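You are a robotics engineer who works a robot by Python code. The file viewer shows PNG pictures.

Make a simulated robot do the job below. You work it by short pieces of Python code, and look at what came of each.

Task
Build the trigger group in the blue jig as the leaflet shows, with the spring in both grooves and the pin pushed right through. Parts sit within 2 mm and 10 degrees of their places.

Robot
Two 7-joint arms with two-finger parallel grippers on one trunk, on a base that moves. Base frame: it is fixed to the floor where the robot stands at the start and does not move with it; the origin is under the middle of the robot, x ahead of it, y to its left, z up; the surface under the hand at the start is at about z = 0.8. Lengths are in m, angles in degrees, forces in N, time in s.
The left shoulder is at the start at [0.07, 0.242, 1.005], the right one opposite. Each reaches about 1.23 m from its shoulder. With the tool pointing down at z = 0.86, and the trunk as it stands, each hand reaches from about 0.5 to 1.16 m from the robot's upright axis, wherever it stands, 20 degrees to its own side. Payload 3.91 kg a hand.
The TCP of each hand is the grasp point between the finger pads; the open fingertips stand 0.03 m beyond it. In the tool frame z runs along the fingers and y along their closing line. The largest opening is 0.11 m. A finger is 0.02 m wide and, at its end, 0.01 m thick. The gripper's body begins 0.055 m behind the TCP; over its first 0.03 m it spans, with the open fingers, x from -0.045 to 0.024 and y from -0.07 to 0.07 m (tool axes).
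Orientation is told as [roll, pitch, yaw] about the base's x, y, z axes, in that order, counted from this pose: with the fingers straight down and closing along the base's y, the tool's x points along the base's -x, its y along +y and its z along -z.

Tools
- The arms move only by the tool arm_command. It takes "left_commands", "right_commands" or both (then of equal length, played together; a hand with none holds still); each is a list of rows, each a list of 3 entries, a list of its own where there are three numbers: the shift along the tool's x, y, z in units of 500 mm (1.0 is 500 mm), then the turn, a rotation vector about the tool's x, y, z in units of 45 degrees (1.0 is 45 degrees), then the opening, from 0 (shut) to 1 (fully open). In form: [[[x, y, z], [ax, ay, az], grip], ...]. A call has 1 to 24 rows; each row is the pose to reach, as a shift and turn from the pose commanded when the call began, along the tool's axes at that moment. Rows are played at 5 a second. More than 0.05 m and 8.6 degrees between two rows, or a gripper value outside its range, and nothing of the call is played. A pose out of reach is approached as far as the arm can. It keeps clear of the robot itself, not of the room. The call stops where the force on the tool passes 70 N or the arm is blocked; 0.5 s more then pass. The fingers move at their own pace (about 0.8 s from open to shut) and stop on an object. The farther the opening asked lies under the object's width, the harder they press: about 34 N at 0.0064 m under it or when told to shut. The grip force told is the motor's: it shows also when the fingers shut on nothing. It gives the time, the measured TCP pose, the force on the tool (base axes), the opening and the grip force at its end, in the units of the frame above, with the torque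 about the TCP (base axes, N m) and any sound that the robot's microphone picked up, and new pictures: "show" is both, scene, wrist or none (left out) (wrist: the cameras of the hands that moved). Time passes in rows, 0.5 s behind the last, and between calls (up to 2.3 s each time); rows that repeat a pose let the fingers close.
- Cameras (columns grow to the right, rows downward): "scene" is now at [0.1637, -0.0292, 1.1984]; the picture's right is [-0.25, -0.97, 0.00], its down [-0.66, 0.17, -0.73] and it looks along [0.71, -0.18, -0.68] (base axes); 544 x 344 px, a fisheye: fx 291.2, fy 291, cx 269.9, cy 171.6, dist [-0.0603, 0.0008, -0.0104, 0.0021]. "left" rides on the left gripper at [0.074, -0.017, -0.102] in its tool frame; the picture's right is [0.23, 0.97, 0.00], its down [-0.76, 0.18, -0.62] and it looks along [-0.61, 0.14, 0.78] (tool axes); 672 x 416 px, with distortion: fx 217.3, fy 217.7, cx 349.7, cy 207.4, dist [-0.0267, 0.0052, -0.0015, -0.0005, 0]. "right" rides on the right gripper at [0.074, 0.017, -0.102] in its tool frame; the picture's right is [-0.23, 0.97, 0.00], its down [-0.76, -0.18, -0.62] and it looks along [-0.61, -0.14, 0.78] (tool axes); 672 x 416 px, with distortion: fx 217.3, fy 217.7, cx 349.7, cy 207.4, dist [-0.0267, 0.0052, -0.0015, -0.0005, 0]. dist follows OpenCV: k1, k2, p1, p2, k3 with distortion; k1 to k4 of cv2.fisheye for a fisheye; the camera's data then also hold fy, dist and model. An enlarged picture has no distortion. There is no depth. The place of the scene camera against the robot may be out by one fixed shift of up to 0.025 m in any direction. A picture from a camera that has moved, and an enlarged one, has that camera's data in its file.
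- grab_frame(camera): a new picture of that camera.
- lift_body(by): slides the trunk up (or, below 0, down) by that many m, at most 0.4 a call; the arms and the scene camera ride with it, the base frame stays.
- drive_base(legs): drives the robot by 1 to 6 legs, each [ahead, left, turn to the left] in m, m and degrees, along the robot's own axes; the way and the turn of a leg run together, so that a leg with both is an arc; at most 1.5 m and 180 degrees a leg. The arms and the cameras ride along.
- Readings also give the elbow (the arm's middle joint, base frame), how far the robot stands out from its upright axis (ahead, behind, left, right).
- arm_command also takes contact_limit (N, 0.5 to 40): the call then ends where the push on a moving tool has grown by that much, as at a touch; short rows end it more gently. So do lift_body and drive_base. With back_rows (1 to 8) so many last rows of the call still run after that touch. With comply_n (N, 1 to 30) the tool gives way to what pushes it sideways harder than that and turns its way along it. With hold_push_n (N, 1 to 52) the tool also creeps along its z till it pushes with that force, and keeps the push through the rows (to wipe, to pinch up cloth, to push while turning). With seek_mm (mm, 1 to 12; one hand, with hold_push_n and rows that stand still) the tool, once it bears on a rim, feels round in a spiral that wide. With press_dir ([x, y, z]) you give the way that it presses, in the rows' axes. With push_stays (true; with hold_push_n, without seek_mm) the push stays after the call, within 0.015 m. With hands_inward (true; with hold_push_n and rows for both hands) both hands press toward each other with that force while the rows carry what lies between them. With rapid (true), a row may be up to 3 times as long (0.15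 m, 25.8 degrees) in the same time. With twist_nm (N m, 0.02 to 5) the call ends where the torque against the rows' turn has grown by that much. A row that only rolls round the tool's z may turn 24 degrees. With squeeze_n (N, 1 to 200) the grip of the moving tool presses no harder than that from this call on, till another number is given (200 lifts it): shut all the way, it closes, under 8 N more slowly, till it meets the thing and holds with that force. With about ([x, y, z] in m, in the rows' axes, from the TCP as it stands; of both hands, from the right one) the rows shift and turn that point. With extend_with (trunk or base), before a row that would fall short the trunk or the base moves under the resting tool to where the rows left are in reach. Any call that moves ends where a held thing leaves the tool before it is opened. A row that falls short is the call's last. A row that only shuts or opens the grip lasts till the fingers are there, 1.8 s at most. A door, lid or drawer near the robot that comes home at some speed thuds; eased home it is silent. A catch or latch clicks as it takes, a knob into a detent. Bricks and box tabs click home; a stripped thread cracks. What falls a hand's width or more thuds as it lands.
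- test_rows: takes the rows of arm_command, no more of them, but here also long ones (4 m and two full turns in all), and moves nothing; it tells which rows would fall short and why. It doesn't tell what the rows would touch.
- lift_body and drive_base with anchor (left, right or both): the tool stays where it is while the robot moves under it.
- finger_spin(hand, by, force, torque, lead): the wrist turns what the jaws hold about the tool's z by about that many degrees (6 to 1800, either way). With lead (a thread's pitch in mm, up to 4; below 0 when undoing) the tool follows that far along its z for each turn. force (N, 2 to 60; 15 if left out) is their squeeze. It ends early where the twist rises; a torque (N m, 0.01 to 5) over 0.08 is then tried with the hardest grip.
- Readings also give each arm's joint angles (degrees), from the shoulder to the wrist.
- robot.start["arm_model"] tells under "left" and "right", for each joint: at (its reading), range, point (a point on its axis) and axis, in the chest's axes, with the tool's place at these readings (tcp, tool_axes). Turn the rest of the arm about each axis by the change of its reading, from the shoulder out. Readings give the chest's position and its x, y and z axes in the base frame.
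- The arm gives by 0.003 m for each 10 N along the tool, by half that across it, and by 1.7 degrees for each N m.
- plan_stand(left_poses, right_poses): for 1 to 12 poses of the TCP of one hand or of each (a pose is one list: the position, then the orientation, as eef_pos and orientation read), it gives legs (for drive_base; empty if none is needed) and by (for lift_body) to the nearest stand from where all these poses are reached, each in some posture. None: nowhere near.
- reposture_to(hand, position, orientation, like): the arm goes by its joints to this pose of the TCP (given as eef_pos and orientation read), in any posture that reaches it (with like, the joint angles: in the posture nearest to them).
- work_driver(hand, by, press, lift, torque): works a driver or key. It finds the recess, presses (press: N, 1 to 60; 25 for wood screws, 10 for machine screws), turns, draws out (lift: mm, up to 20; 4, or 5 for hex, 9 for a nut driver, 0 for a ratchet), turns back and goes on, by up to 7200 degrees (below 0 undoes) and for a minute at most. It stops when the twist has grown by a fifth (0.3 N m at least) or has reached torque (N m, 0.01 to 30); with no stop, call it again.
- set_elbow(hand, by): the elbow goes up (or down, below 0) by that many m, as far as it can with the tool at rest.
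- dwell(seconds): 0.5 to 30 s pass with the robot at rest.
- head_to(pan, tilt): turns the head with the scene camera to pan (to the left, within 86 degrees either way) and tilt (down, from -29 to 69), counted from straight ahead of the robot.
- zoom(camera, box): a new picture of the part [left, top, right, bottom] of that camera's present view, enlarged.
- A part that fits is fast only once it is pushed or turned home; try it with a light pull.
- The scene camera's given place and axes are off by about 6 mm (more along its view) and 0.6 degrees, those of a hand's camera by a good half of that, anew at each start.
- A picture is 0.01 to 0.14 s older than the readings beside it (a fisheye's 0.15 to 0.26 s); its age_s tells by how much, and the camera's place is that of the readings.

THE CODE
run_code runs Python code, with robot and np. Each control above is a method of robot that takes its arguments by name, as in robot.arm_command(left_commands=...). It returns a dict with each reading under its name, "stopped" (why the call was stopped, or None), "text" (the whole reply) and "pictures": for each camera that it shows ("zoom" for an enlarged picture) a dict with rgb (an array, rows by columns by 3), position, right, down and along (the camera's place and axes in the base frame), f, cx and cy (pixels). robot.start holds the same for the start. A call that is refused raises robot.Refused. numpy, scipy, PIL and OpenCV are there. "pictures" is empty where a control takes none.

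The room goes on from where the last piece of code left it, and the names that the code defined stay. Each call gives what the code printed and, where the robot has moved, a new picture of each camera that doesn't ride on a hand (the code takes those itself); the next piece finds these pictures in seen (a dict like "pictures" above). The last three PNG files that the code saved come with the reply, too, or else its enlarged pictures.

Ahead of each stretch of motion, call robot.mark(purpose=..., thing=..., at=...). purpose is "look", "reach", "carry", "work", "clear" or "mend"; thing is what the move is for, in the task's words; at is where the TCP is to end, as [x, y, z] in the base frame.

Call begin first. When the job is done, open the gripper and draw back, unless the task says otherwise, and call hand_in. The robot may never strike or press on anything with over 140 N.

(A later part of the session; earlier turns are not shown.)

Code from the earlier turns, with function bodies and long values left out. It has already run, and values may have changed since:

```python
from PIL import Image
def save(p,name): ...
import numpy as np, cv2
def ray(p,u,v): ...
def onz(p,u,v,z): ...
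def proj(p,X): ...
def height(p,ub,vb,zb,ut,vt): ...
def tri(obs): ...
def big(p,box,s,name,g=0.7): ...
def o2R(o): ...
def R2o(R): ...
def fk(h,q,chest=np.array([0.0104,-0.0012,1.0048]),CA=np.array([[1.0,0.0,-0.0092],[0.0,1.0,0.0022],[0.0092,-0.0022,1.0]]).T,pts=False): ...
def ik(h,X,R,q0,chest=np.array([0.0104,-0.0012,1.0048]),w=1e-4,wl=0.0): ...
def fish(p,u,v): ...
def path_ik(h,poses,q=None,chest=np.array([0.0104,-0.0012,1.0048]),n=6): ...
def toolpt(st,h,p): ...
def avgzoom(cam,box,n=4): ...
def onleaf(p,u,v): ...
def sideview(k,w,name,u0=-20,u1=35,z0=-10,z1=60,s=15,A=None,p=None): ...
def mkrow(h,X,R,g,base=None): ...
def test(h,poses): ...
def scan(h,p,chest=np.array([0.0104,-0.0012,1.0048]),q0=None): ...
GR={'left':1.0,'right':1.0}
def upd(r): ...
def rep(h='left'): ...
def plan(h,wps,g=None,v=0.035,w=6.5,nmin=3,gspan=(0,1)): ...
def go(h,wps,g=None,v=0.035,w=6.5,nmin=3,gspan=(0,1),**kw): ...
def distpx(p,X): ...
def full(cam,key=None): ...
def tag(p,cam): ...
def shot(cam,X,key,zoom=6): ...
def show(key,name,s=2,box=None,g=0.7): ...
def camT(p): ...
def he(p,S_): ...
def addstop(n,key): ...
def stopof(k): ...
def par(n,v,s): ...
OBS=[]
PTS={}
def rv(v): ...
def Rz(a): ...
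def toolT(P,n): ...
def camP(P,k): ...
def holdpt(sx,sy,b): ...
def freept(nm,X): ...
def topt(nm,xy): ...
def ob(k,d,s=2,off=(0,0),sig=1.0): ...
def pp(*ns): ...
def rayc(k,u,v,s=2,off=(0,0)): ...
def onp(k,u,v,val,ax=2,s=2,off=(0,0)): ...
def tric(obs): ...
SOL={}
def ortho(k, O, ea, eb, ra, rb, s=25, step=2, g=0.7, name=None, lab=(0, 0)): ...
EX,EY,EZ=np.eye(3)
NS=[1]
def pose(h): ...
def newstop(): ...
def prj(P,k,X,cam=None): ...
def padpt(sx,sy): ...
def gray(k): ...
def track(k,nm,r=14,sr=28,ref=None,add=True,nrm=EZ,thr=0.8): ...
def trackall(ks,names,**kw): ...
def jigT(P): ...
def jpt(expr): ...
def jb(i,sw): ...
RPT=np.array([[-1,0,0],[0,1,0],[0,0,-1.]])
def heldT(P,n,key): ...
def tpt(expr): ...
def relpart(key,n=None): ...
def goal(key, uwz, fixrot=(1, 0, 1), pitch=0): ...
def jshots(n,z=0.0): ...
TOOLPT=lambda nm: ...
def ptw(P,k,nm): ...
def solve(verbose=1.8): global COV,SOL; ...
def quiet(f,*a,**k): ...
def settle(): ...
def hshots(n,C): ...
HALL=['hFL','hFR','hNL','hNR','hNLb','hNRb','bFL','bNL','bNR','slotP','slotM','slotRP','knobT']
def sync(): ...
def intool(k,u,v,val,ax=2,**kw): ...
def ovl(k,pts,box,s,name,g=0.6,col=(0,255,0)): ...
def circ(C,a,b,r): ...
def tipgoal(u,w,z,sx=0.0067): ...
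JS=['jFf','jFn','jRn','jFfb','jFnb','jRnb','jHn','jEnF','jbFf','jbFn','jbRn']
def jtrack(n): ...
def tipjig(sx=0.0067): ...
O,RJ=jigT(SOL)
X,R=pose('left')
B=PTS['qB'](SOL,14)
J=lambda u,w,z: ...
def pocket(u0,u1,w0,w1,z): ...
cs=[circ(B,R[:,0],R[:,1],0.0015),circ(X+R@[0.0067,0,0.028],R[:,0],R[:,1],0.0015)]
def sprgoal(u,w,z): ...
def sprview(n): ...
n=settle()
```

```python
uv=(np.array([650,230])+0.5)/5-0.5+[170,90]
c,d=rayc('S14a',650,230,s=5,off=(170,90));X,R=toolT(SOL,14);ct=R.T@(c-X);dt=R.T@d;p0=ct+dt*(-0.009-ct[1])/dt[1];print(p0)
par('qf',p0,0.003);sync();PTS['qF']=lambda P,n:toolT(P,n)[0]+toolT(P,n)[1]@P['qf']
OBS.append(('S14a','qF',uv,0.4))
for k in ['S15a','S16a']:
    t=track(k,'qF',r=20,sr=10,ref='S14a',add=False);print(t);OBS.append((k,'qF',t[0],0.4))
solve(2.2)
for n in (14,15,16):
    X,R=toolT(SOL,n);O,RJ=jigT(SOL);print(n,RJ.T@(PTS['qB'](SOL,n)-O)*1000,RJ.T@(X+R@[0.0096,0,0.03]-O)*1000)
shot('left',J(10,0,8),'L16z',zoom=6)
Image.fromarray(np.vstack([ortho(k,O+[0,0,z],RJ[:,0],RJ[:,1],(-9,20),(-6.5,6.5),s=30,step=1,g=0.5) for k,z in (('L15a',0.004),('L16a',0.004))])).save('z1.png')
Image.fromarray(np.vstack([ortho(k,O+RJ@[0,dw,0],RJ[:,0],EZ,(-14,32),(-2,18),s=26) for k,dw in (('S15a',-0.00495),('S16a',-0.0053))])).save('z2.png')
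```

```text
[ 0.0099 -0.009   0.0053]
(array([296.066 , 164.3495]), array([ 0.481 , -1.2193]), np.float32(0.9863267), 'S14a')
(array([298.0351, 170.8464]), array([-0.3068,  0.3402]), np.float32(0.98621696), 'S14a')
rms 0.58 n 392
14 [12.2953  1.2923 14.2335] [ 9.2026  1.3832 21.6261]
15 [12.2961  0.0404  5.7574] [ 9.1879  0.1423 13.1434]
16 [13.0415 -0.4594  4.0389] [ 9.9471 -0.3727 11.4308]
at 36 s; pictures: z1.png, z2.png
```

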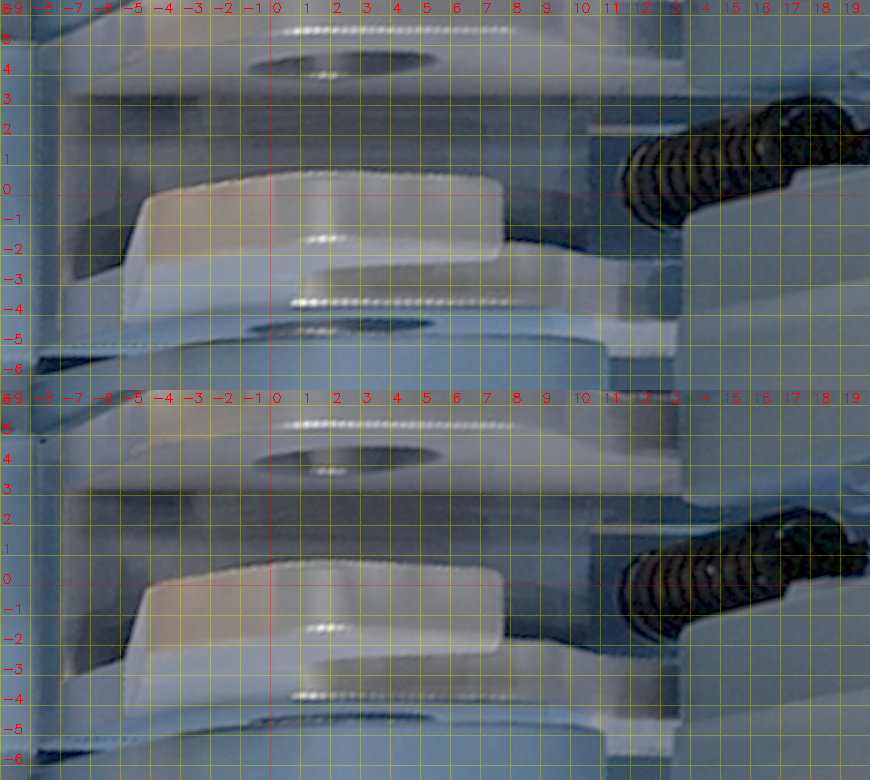

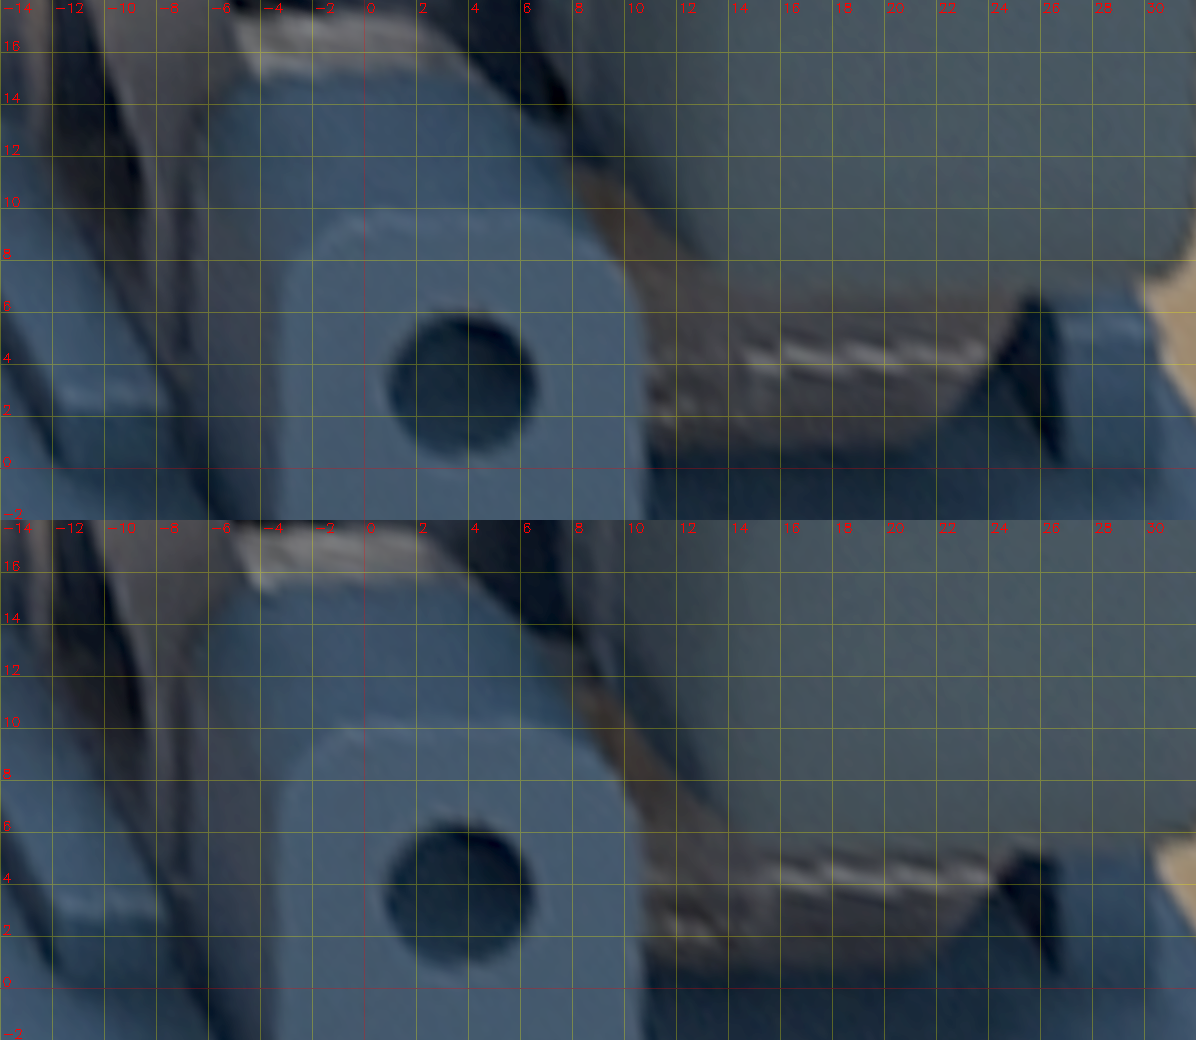

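```python
X,R=pose('left')
robot.mark(purpose='clear',thing='spring',at=list(X+[0,0,0.025]))
upd(robot.arm_command(left_commands=[[[0,0,0],[0,0,0],0.052]]));GR['left']=0.052;rep()
n=settle();jshots(n,0.004);jtrack(n);solve(2.2);tipjig();sprview(n)
```

```text
t 37.4 stop None pos [0.4976, -0.262, 0.884] ori [0.5, -0.1, -89.6] F [1.7, 0.1, -0.9] T [0.02, -0.11, -0.01] w 0.0096 gf 18.4 q [92.3, 2.0, -83.9, 110.3, 93.2, -95.0, 19.0]
  | left joints allow a turn about the tool's z of: [190.0, -150.0]
settled F [0.7, 0.2, 0.5] w 0.0096 gf 18.3
stop 17 cam-derived [ 0.4993 -0.262   0.8851] [  0.27   0.07 -89.52] reading [0.4984, -0.2625, 0.884] [0.4, 0.0, -89.6]
[('L17a', 'jFf'), ('L17a', 'jEnF'), ('L17a', 'jEfF'), ('L17a', 'jf0nb'), ('L17a', 'jf0fb'), ('L17c', 'jFnb'), ('L17c', 'jFfb'), ('S17a', 'jFf'), ('S17a', 'jRn'), ('S17a', 'jFfb'), ('S17a', 'jFnb'), ('S17a', 'jRnb'), ('S17a', 'jHn'), ('S17a', 'jEnF'), ('S17a', 'jbRn')]
rms 0.58 n 407
tip in jig [12.34  0.07 11.43] rot [0.31 0.06 0.22]
spring bottom in jig [12.5095 -0.0368  4.0449]
at 38 s; pictures: scene, z1.png, z2.png
```

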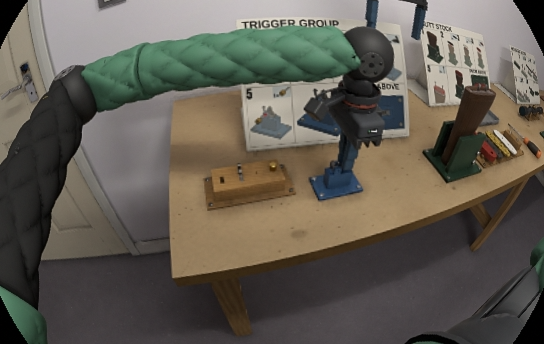

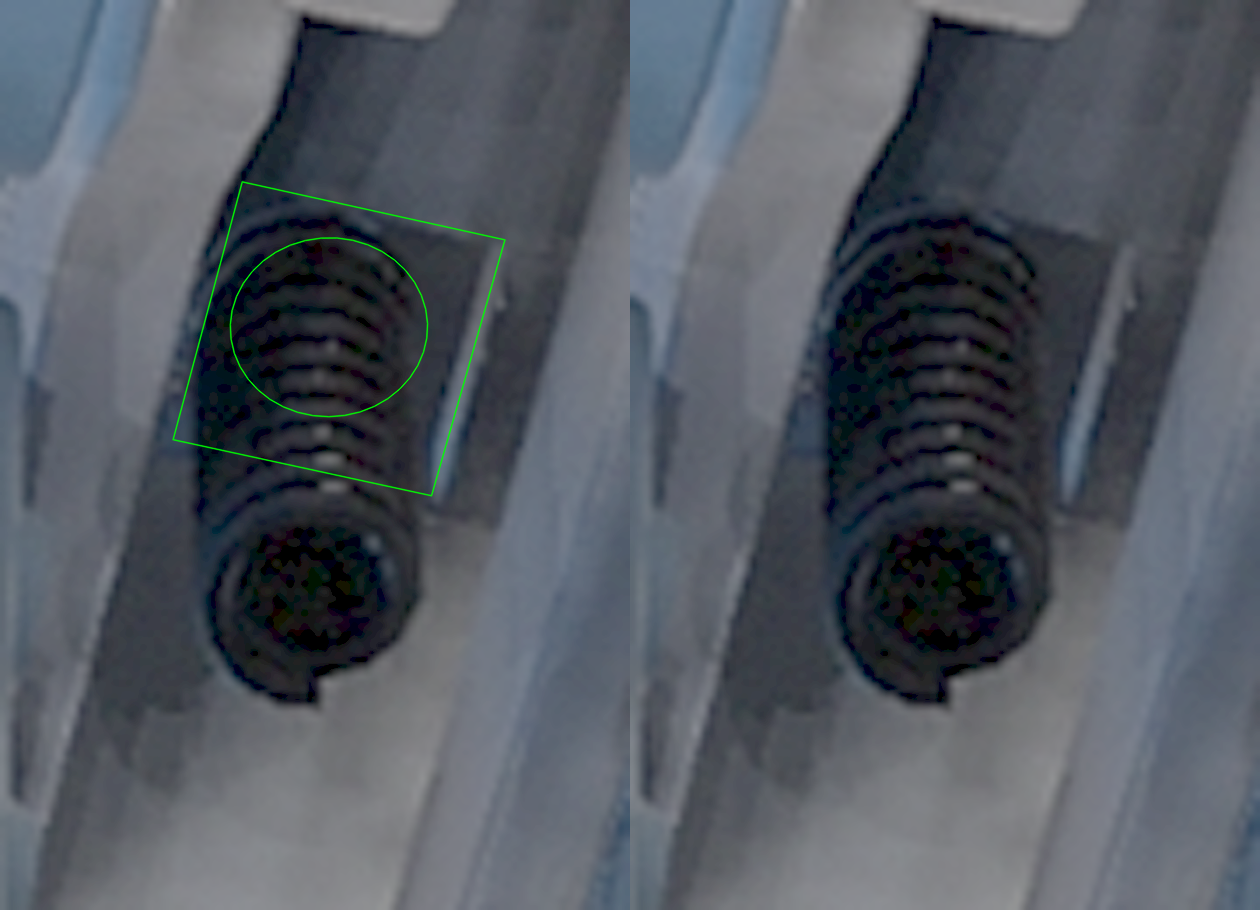

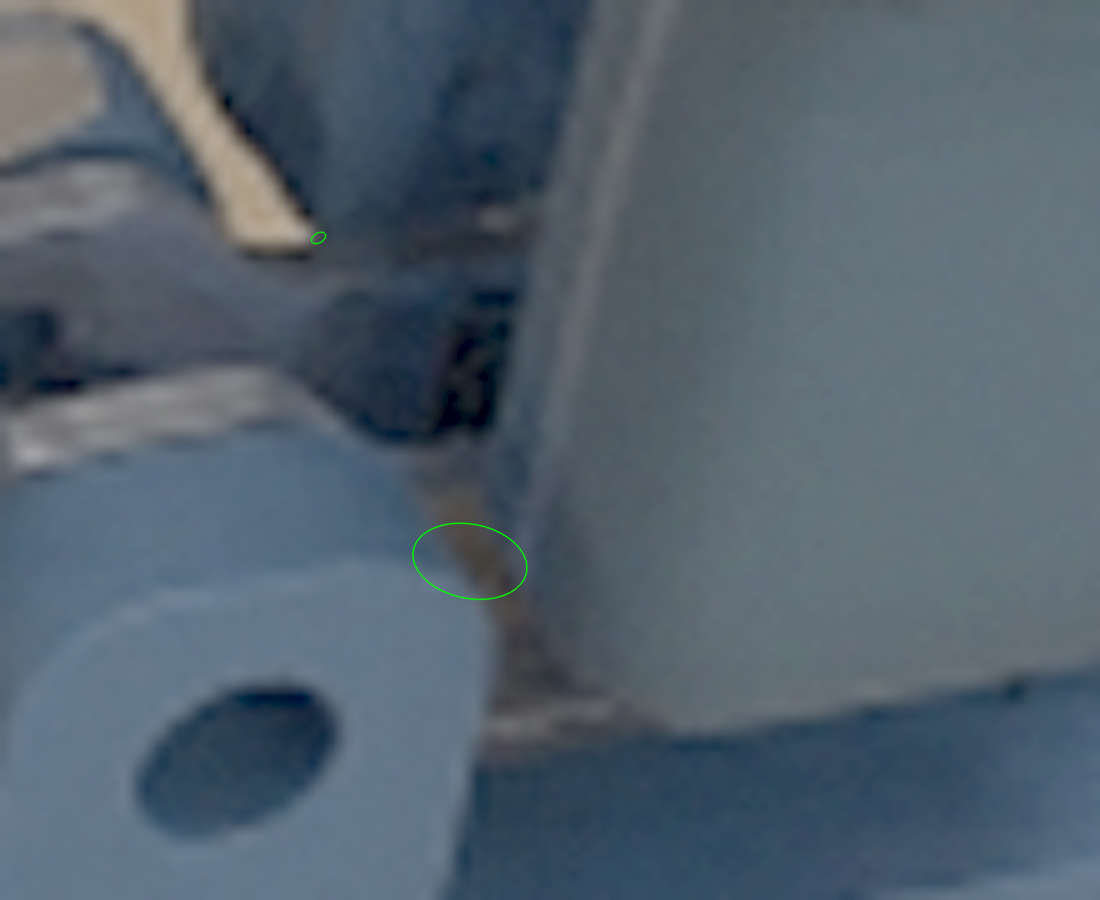

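```python
upd(robot.arm_command(left_commands=[[[0,0,0],[0,0,0],0.17]]));GR['left']=0.17;rep()
n=settle();jshots(n,0.004);jtrack(n);solve(2.2);tipjig();sprview(n);show('L18a','z3.png')
```

```text
t 38.5 stop None pos [0.4979, -0.2644, 0.8848] ori [0.2, -0.1, -89.6] F [-0.2, -0.5, 0.0] T [0.03, -0.01, 0.01] w 0.0185 gf 0.0 q [92.2, 2.0, -83.9, 110.1, 93.4, -95.0, 18.8]
  | left joints allow a turn about the tool's z of: [190.0, -150.0]
settled F [-0.1, 0.5, 0.4] w 0.0185 gf 0.1
stop 18 cam-derived [ 0.498  -0.2628  0.8825] [  0.22   0.13 -89.52] reading [0.4979, -0.2644, 0.8848] [0.2, -0.1, -89.6]
[('L18a', 'jFf'), ('L18a', 'jEnF'), ('L18a', 'jEfF'), ('L18a', 'jf0nb'), ('L18a', 'jf0fb'), ('L18c', 'jFnb'), ('L18c', 'jFfb'), ('S18a', 'jFf'), ('S18a', 'jFfb'), ('S18a', 'jFnb'), ('S18a', 'jRnb'), ('S18a', 'jHn'), ('S18a', 'jEnF'), ('S18a', 'jbRn')]
rms 0.58 n 421
tip in jig [13.24  0.18 10.12] rot [0.25 0.17 0.23]
spring bottom in jig [13.381   0.0612  2.7592]
at 39 s; pictures: scene, z1.png, z2.png, z3.png
```

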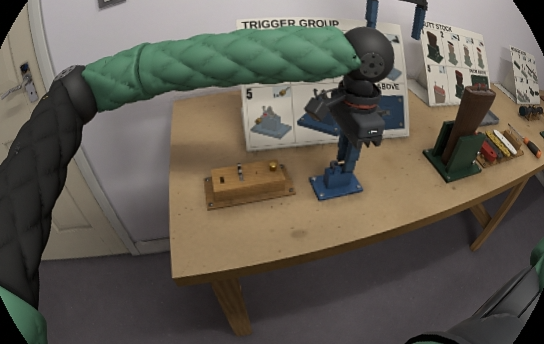

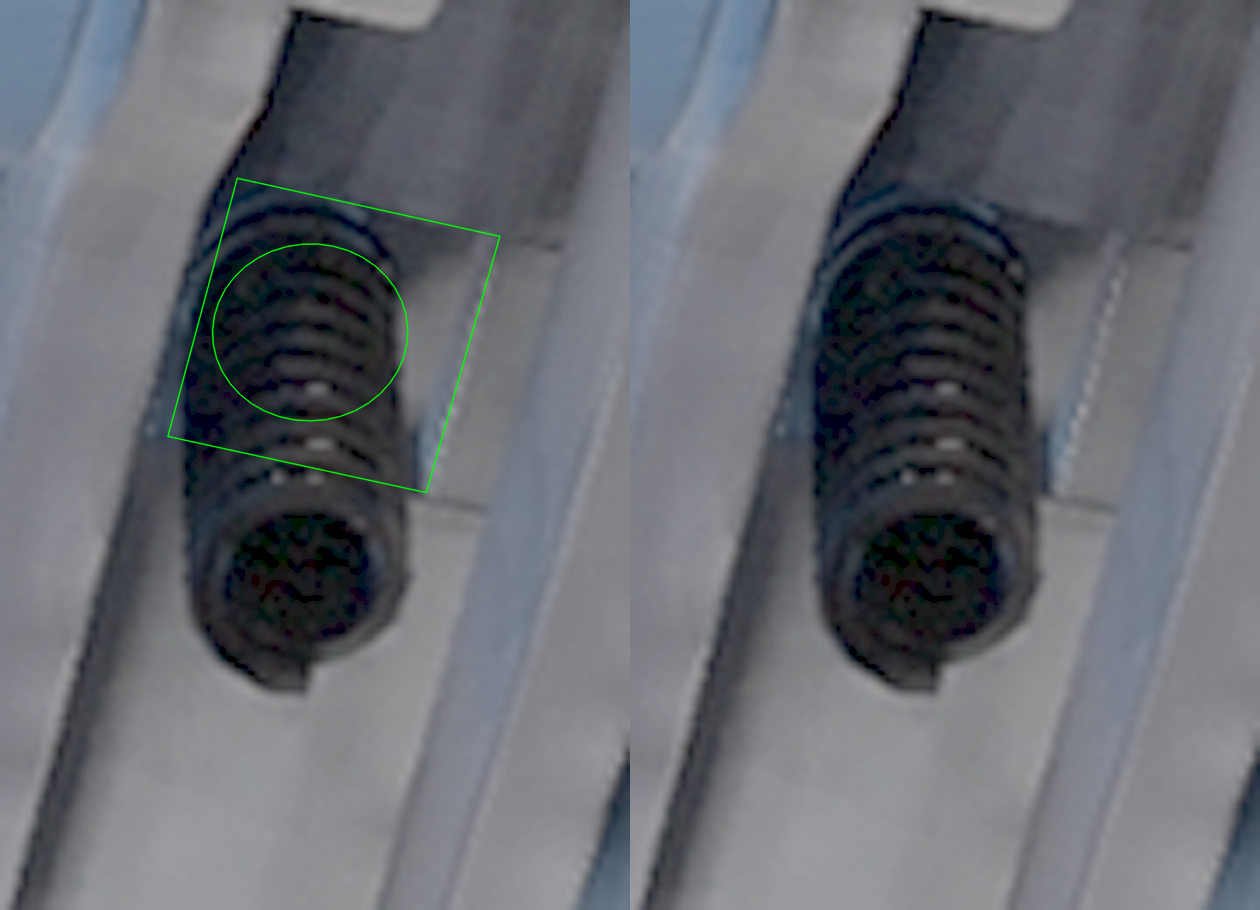

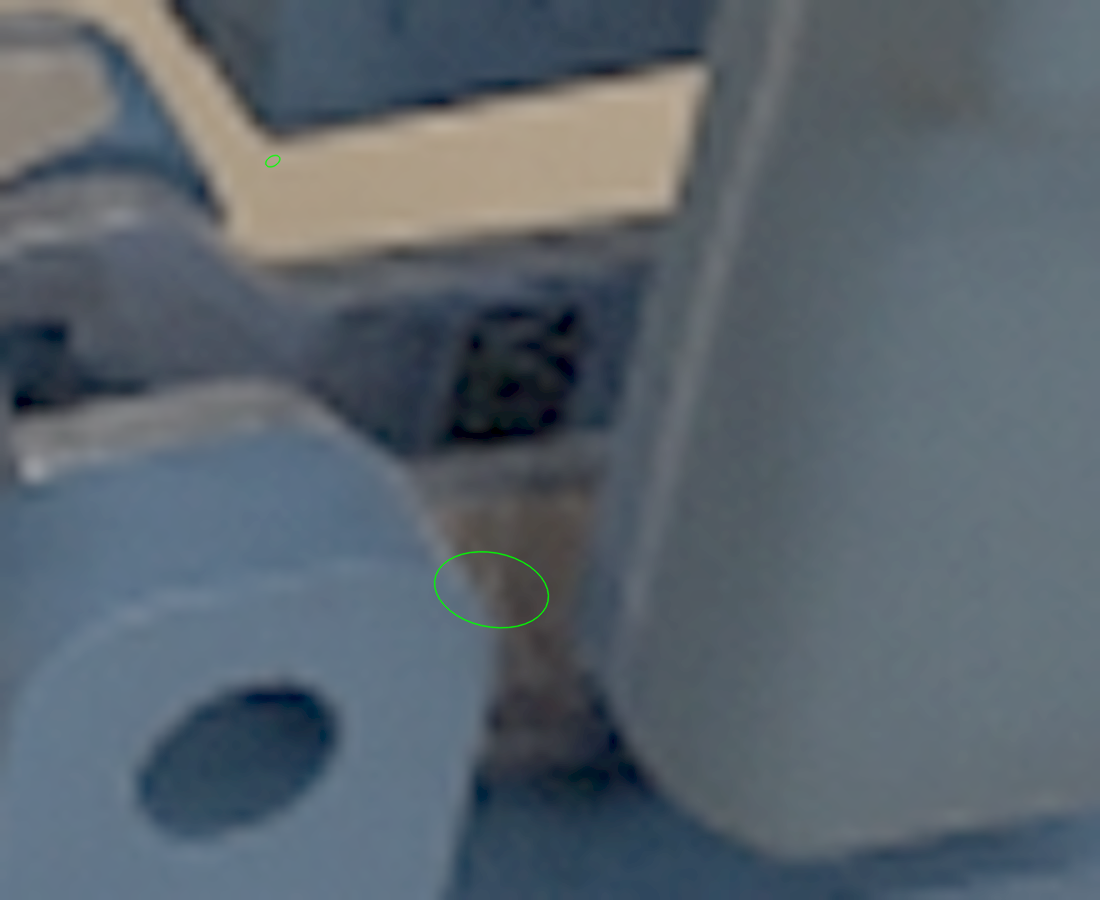

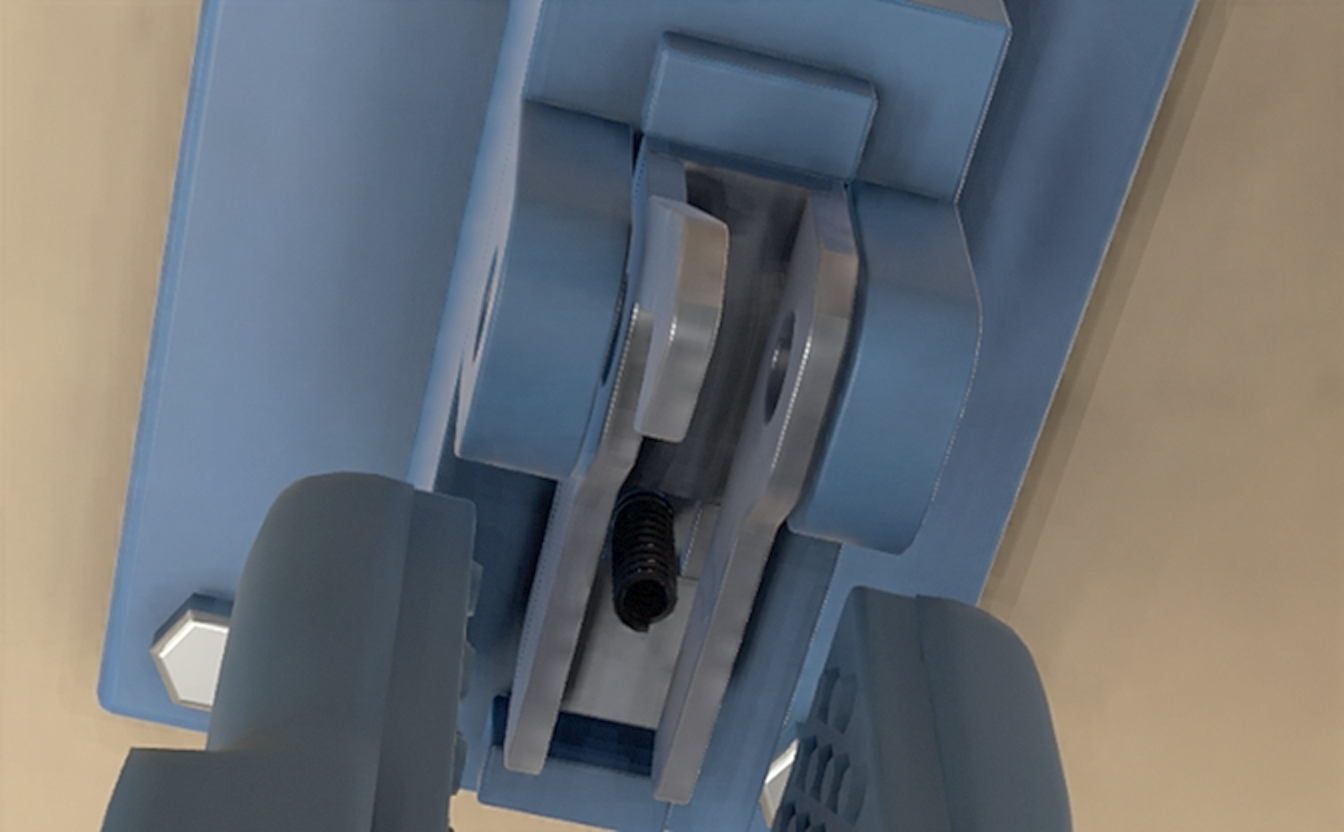

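```python
c=prj(SOL,'S18a',J(11,0,10)).round().astype(int);off=(c[0]-45,c[1]-40)
ob('S18a',{'pFp':(272,138)},s=10,off=off);ob('L18a',{'pFp':(851,586),'pFm':(476,502)})
solve(2.2);tipjig();O,RJ=jigT(SOL)
P_,e=tric([('S18a',525,340,10,off),('L18a',646,598)]);print('spring top',RJ.T@(P_-O)*1000,e);SPRJ=RJ.T@(P_-O)*1000
hz=SOL['hold'][2];pp('slotP','slotM','slotRP')
# lever: hook tip corners seen from two sides
print('hook tip +y',tric([('L10b',903,618),('L1a',506,356)]),'hook tip -y',tric([('L10b',868,739),('L1a',427,337)]))
print('rear +y',tric([('L10b',1104,659),('L1a',490,490)]),'rear -y',tric([('L10b',1060,776),('L1a',415,472)]))
ym=(SOL['slotP'][1]+SOL['slotM'][1])/2
Image.fromarray(np.vstack([ortho(k,[0.538,ym+0.0028,hz],EX,EZ,(-18,20),(-6,26),s=22) for k in ('L10b',)])).save('z1.png')
Image.fromarray(np.vstack([ortho('L1a',[0.538,ym,hz+dz],EX,EY,(-18,24),(-6,6),s=28,step=1) for dz in (0,0.008,0.021)])).save('z2.png')
```

```text
rms 0.58 n 424
tip in jig [13.06  0.11 10.68] rot [0.25 0.14 0.23]
spring top [12.5323 -0.3689 12.2719] [0.05, 0.05]
slotP [521.92 -68.72] +- [0.24 0.28]
slotM [522.01 -75.11] +- [0.23 0.27]
slotRP [557.77 -68.64] +- [0.26 0.28]
hook tip +y (array([ 0.5425, -0.0692,  0.8541]), [0.04, 0.04]) hook tip -y (array([ 0.5426, -0.0746,  0.8538]), [0.02, 0.02])
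rear +y (array([ 0.5516, -0.0692,  0.853 ]), [0.04, 0.04]) rear -y (array([ 0.5515, -0.0744,  0.8533]), [0.02, 0.02])
at 39 s; pictures: z1.png, z2.png
```

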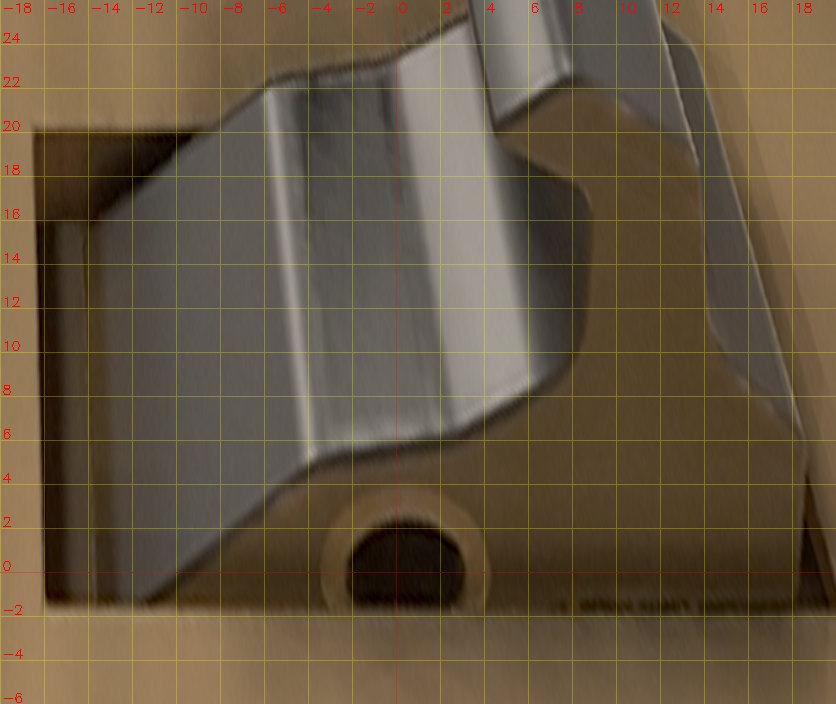

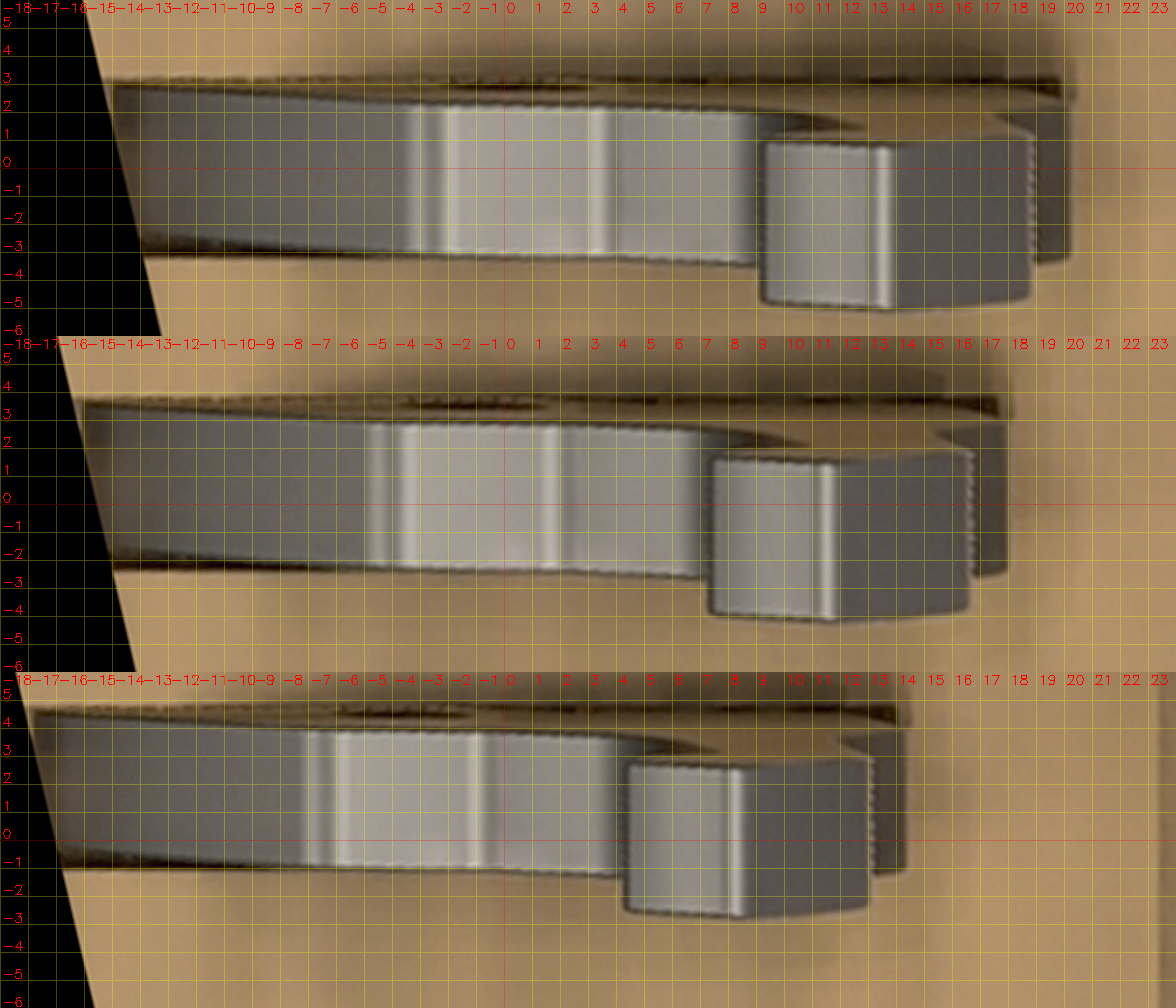

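```python
X,R=pose('left');DIS=np.array([0.5384,ym,hz-0.0003])
G3=DIS+[0.011,0,0.0095+0.03]
robot.mark(purpose='reach',thing='disconnector (hooked lever)',at=list(G3))
wps=[(X+[0,0,0.026],R),(X+[0.008,0.028,0.038],[0,0,-78]),(G3+[-0.005,-0.022,0.042],[0,0,-10]),(G3+[0,0,0.022],[0,0,0]),(G3,None)]
print(len(plan('left',wps,v=0.018,w=7)[0]))
go('left',wps,v=0.018,w=7)
n=settle();print(G3)
shot('left',DIS+[0.002,0,0.008],'L%da'%n);shot('left',[0.53,-0.12,0.84],'L%db'%n);shot('left',[0.51,-0.03,0.83],'L%dc'%n);shot('left',[0.51,-0.145,0.83],'L%de'%n);shot('scene',[0.54,-0.095,0.835],'S%db'%n);shot('scene',J(8,0,0),'S%da'%n)
ks=['L%d%s'%(n,c) for c in 'abce']+['S%db'%n]
quiet(trackall,ks,HALL+['holeC'],thr=0.93,sr=24);quiet(trackall,['S%da'%n],JS,thr=0.96,sr=10)
print([(o[0],o[1]) for o in OBS if stopof(o[0])==n])
solve(2.2);X,R=pose('left');print('lever pivot in tool frame',R.T@(DIS-X)*1000,R2o(R))
show('L19a','z1.png');show('S19b','z2.png');show('S19a','z3.png',4,[140,120,400,360])
```

```text
21
t 43.7 stop None pos [0.5492, -0.0736, 0.8732] ori [0.1, -0.3, -0.3] F [-0.3, 0.0, 0.7] T [0.01, 0.02, -0.02] w 0.0185 gf 0.1 q [93.3, 24.0, -86.6, 122.5, 94.3, -92.4, 98.3]
  | left joints allow a turn about the tool's z of: [270.0, -70.0]
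settled F [-0.1, 1.1, -0.2] w 0.0185 gf 0.0
stop 19 cam-derived [ 0.5474 -0.0727  0.8735] [ 0.06 -0.21 -0.27] reading [0.5491, -0.0736, 0.8733] [0.0, -0.3, -0.4]
[ 0.5494 -0.0719  0.8734]
[('L19a', 'slotP'), ('L19a', 'slotM'), ('L19c', 'hNLb'), ('L19e', 'hNRb'), ('S19b', 'hFR'), ('S19b', 'hNR'), ('S19b', 'hNLb'), ('S19b', 'hNRb'), ('S19b', 'slotM'), ('S19b', 'knobT'), ('S19a', 'jFf'), ('S19a', 'jFn'), ('S19a', 'jRn'), ('S19a', 'jFfb'), ('S19a', 'jFnb'), ('S19a', 'jRnb'), ('S19a', 'jHn'), ('S19a', 'jEnF'), ('S19a', 'jbFf'), ('S19a', 'jbFn'), ('S19a', 'jbRn')]
rms 0.58 n 445
lever pivot in tool frame [10.3727  0.6465 39.6985] [ 0.0727 -0.246  -0.2935]
at 44 s; pictures: scene, z1.png, z2.png, z3.png
```

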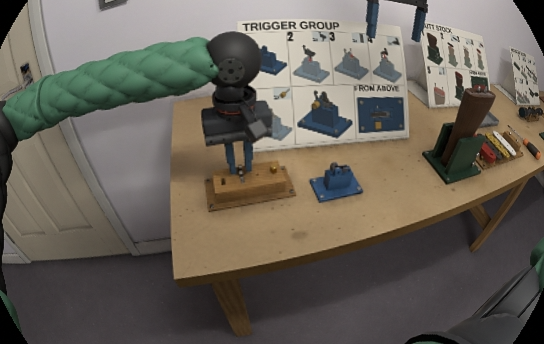

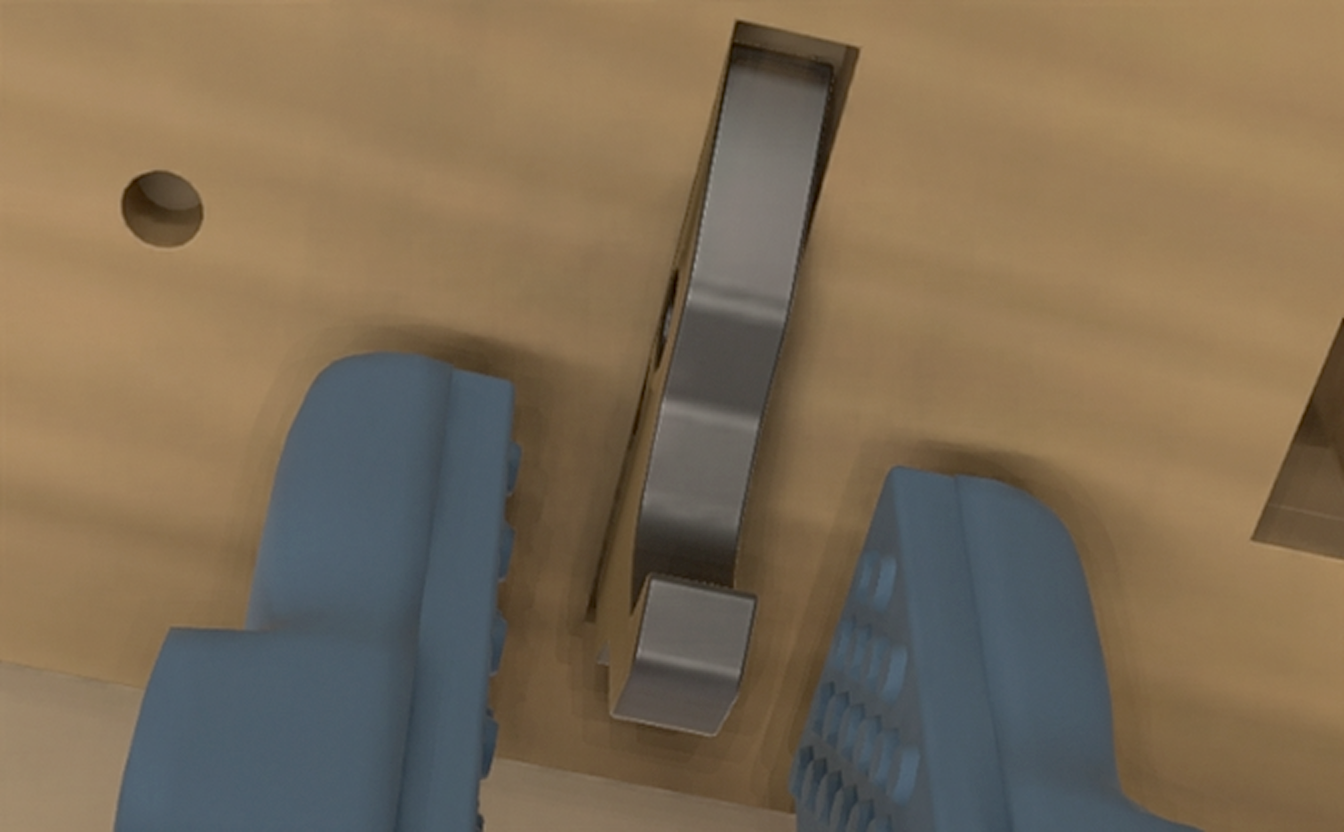

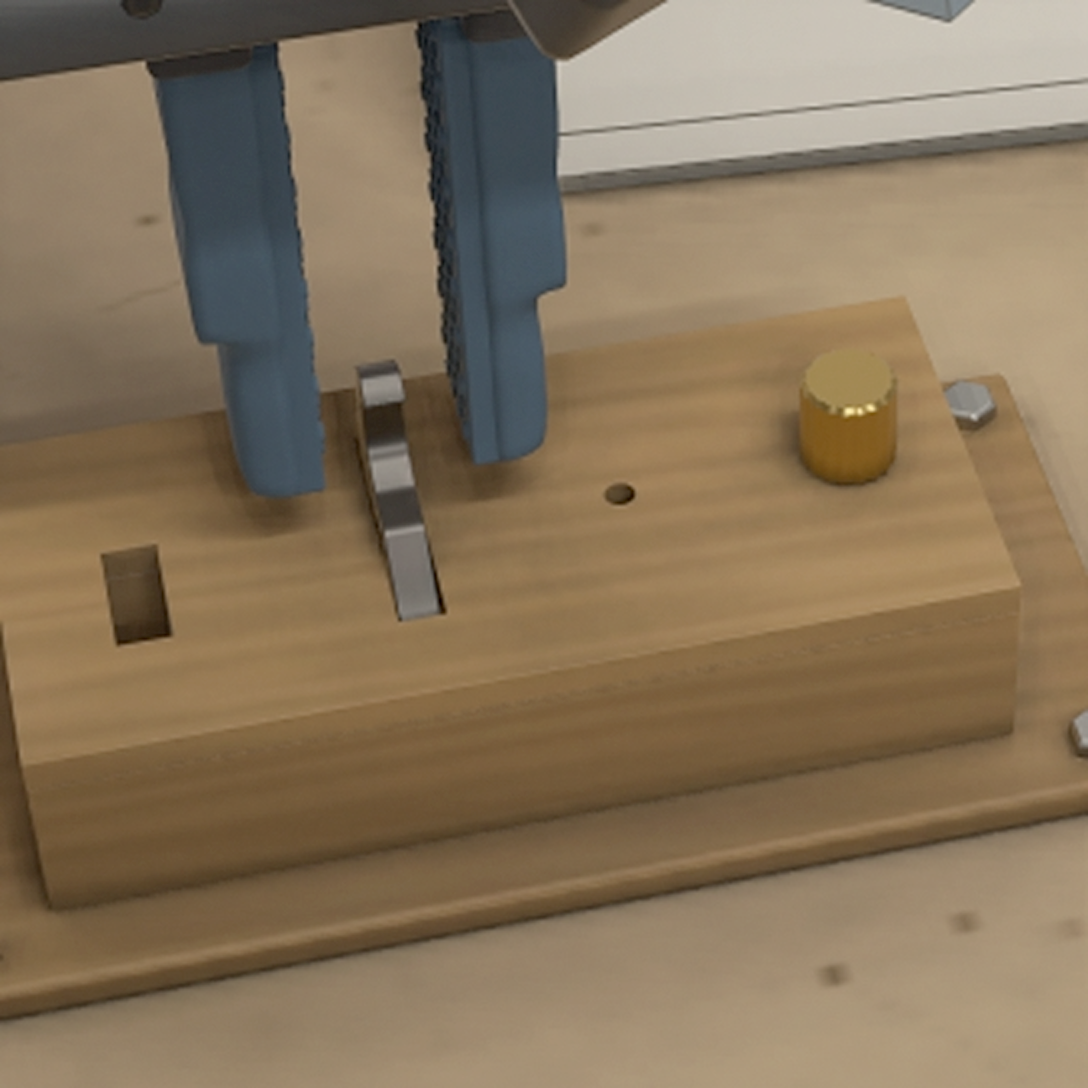

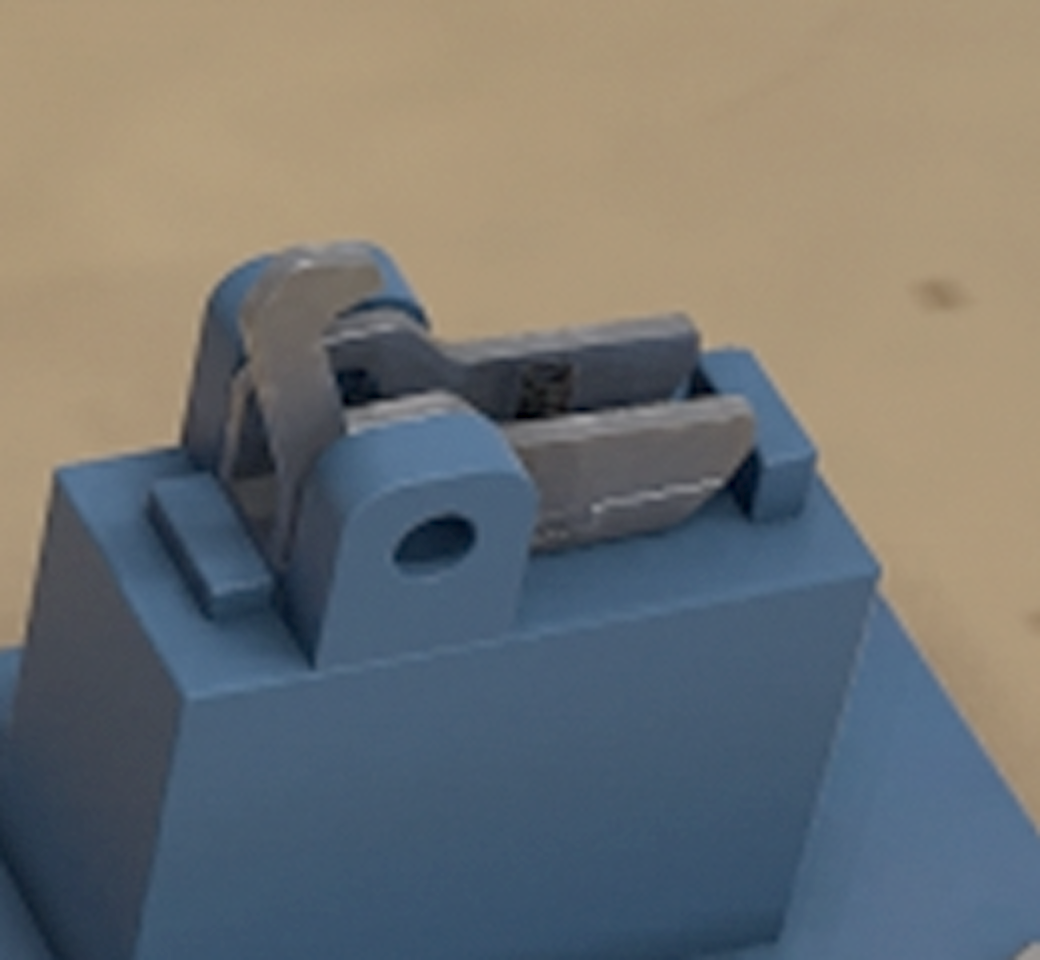

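```python
ob('L19a',{'pFm':(515,382),'pFp':(892,465),'holeC':(162,209)});ob('S19b',{'pFp':(323,491),'pFm':(475,465),'holeC':(619,493)})
freept('hkP',[0.5425,-0.0692,0.854]);freept('hkM',[0.5425,-0.0746,0.854]);freept('hrP',[0.5516,-0.0692,0.853]);freept('hrM',[0.5516,-0.0746,0.853]);sync()
ob('L19a',{'hkM':(650,574),'hkP':(757,596),'hrM':(612,714),'hrP':(716,736)});ob('L10b',{'hkP':(903,618),'hkM':(868,739),'hrP':(1104,659),'hrM':(1060,776)});ob('L1a',{'hkP':(506,356),'hkM':(427,337),'hrP':(490,490),'hrM':(415,472)})
solve(2.2);pp('hkP','hkM','hrP','hrM');X,R=pose('left');hz=SOL['hold'][2]
ym=np.mean([SOL[k][1] for k in('hkP','hkM','hrP','hrM')]);print(X,ym,R2o(R))
Xn=np.array([X[0],ym,X[2]])
row=mkrow('left',Xn,o2R([0,0,0]),GR['left'],base=(X,R));row2=mkrow('left',Xn,o2R([0,0,0]),0,base=(X,R))
upd(robot.arm_command(left_commands=[row]+[row2]*5,squeeze_n=20));GR['left']=0;rep()
n=settle()
shot('left',DIS+[0.002,0,0.008],'L%da'%n);shot('left',[0.51,-0.03,0.83],'L%dc'%n);shot('left',[0.51,-0.145,0.83],'L%de'%n);shot('scene',[0.54,-0.095,0.835],'S%db'%n)
quiet(trackall,['L%d%s'%(n,c) for c in 'ace']+['S%db'%n],HALL+['holeC'],thr=0.93,sr=24)
solve(2.2);X,R=pose('left');print('lever pivot in tool frame',R.T@(DIS-X)*1000,R2o(R))
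show('L20a','z1.png')
```

```text
rms 0.57 n 463
hkP [542.4  -69.25 853.88] +- [0.25 0.27 0.48]
hkM [542.53 -74.64 853.67] +- [0.25 0.26 0.48]
hrP [551.41 -69.15 853.12] +- [0.26 0.27 0.48]
hrM [551.44 -74.54 852.88] +- [0.26 0.26 0.48]
[ 0.5487 -0.0726  0.8735] -0.07189531760468501 [ 0.0663 -0.22   -0.3026]
t 46.0 stop None pos [0.5497, -0.072, 0.8738] ori [-0.3, 0.1, 0.1] F [1.6, 0.8, 0.5] T [0.01, -0.02, -0.03] w 0.0049 gf 20.0 q [93.2, 24.2, -86.4, 122.5, 94.6, -92.2, 98.6]
  | left joints allow a turn about the tool's z of: [270.0, -70.0]
settled F [0.6, -0.3, 0.9] w 0.0049 gf 20.8
stop 20 cam-derived [ 0.5498 -0.0715  0.8728] [-0.3   0.17  0.23] reading [0.5497, -0.0721, 0.8738] [-0.3, 0.1, 0.1]
rms 0.57 n 475
lever pivot in tool frame [10.3102  0.1031 39.7418] [-0.3006  0.2131  0.1844]
at 47 s; pictures: scene, z1.png
```

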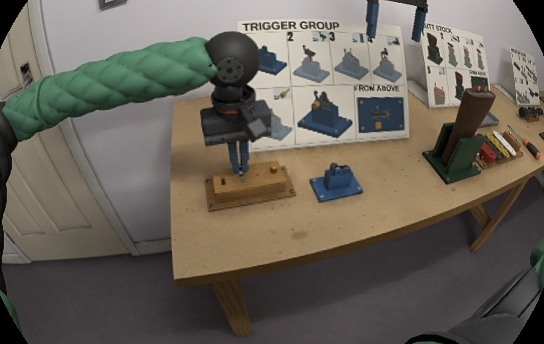

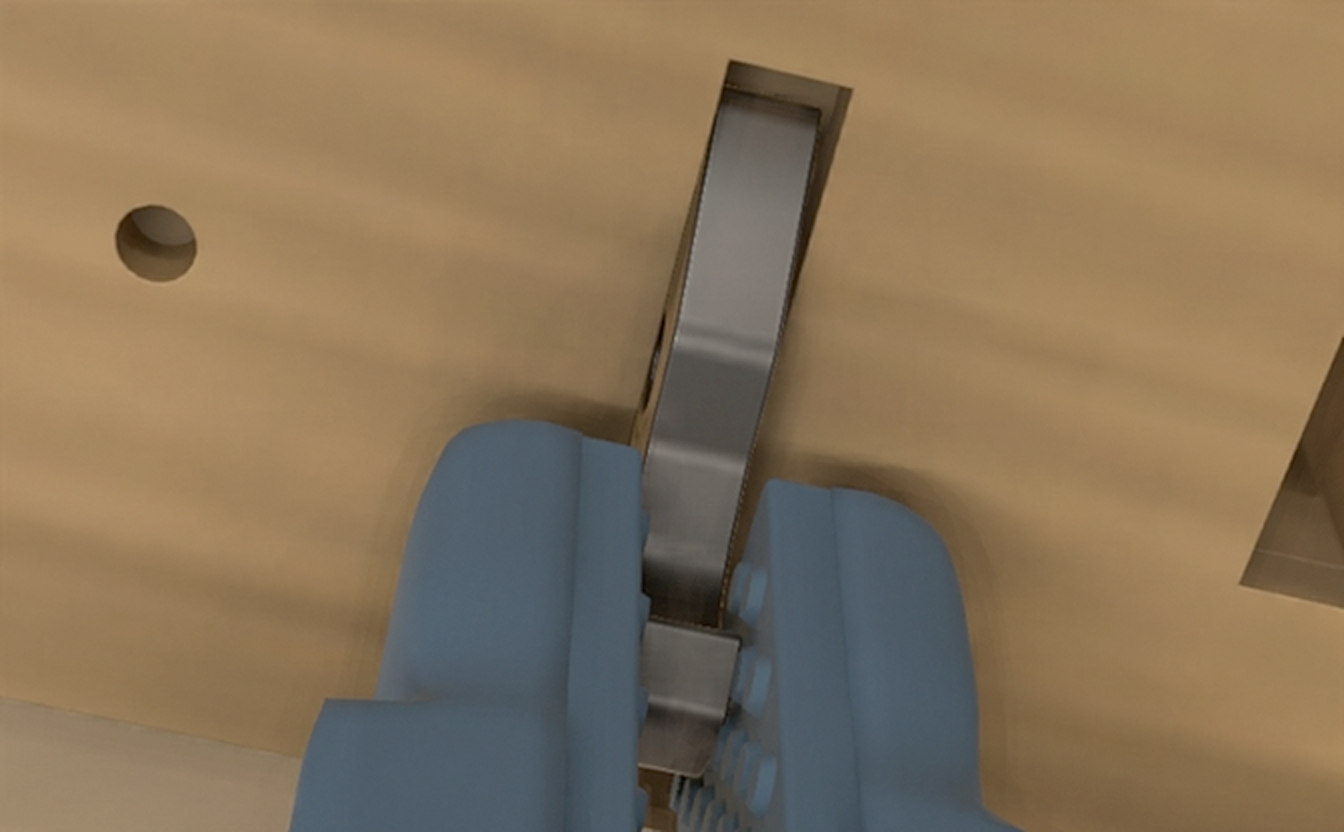

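```python
X,R=pose('left');O,RJ=jigT(SOL);Rg=RJ@RPT
par('dg',[0.0103,0.0,0.0397,0,0,0],[0.0005,0.0002,0.0005,0.004,0.02,0.004]);sync()
def dgoal0(u,w,z): return J(u,w,z)-Rg@SOL['dg'][:3]
robot.mark(purpose='carry',thing='disconnector (hooked lever)',at=list(dgoal0(0,0,10)))
H3=dgoal0(0,0.6,39.5)
wps=[(X+[0,0,0.018],R),(X+[-0.008,-0.03,0.045],[0,0,-14]),(H3+[0.005,0.03,0.008],[0,0,-78]),(H3,Rg)]
go('left',wps,v=0.018,w=6.5)
n=settle();jshots(n,0.016);jtrack(n);solve(2.2);relpart('dg')
show('L21a','z1.png');show('S21a','z2.png',4,[150,40,400,300])
```

```text
t 50.5 stop None pos [0.5007, -0.2539, 0.9218] ori [0.0, 0.2, -90.0] F [-0.1, -0.7, -0.4] T [0.01, -0.01, 0.01] w 0.0049 gf 20.5 q [93.7, 2.8, -81.2, 110.3, 96.2, -97.2, 18.1]
  | left joints allow a turn about the tool's z of: [190.0, -190.0]
settled F [-0.5, 0.5, -0.2] w 0.0049 gf 20.7
stop 21 cam-derived [ 0.5002 -0.2536  0.9218] [ -0.1    0.28 -89.98] reading [0.5006, -0.2535, 0.922] [0.0, 0.2, -90.0]
[('L21a', 'jFf'), ('L21a', 'jEnF'), ('L21a', 'jf0nb'), ('L21a', 'jf0fb'), ('L21c', 'jFn'), ('L21c', 'jFnb'), ('L21c', 'jFfb'), ('S21a', 'jFf'), ('S21a', 'jRn'), ('S21a', 'jFfb'), ('S21a', 'jFnb'), ('S21a', 'jRnb'), ('S21a', 'jHn'), ('S21a', 'jEnF'), ('S21a', 'jbFn'), ('S21a', 'jbRn')]
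rms 0.57 n 491
dg in jig frame mm [-0.75  1.08 38.9 ] deg [-0.09  0.32 -0.25]
at 51 s; pictures: scene, z1.png, z2.png
```

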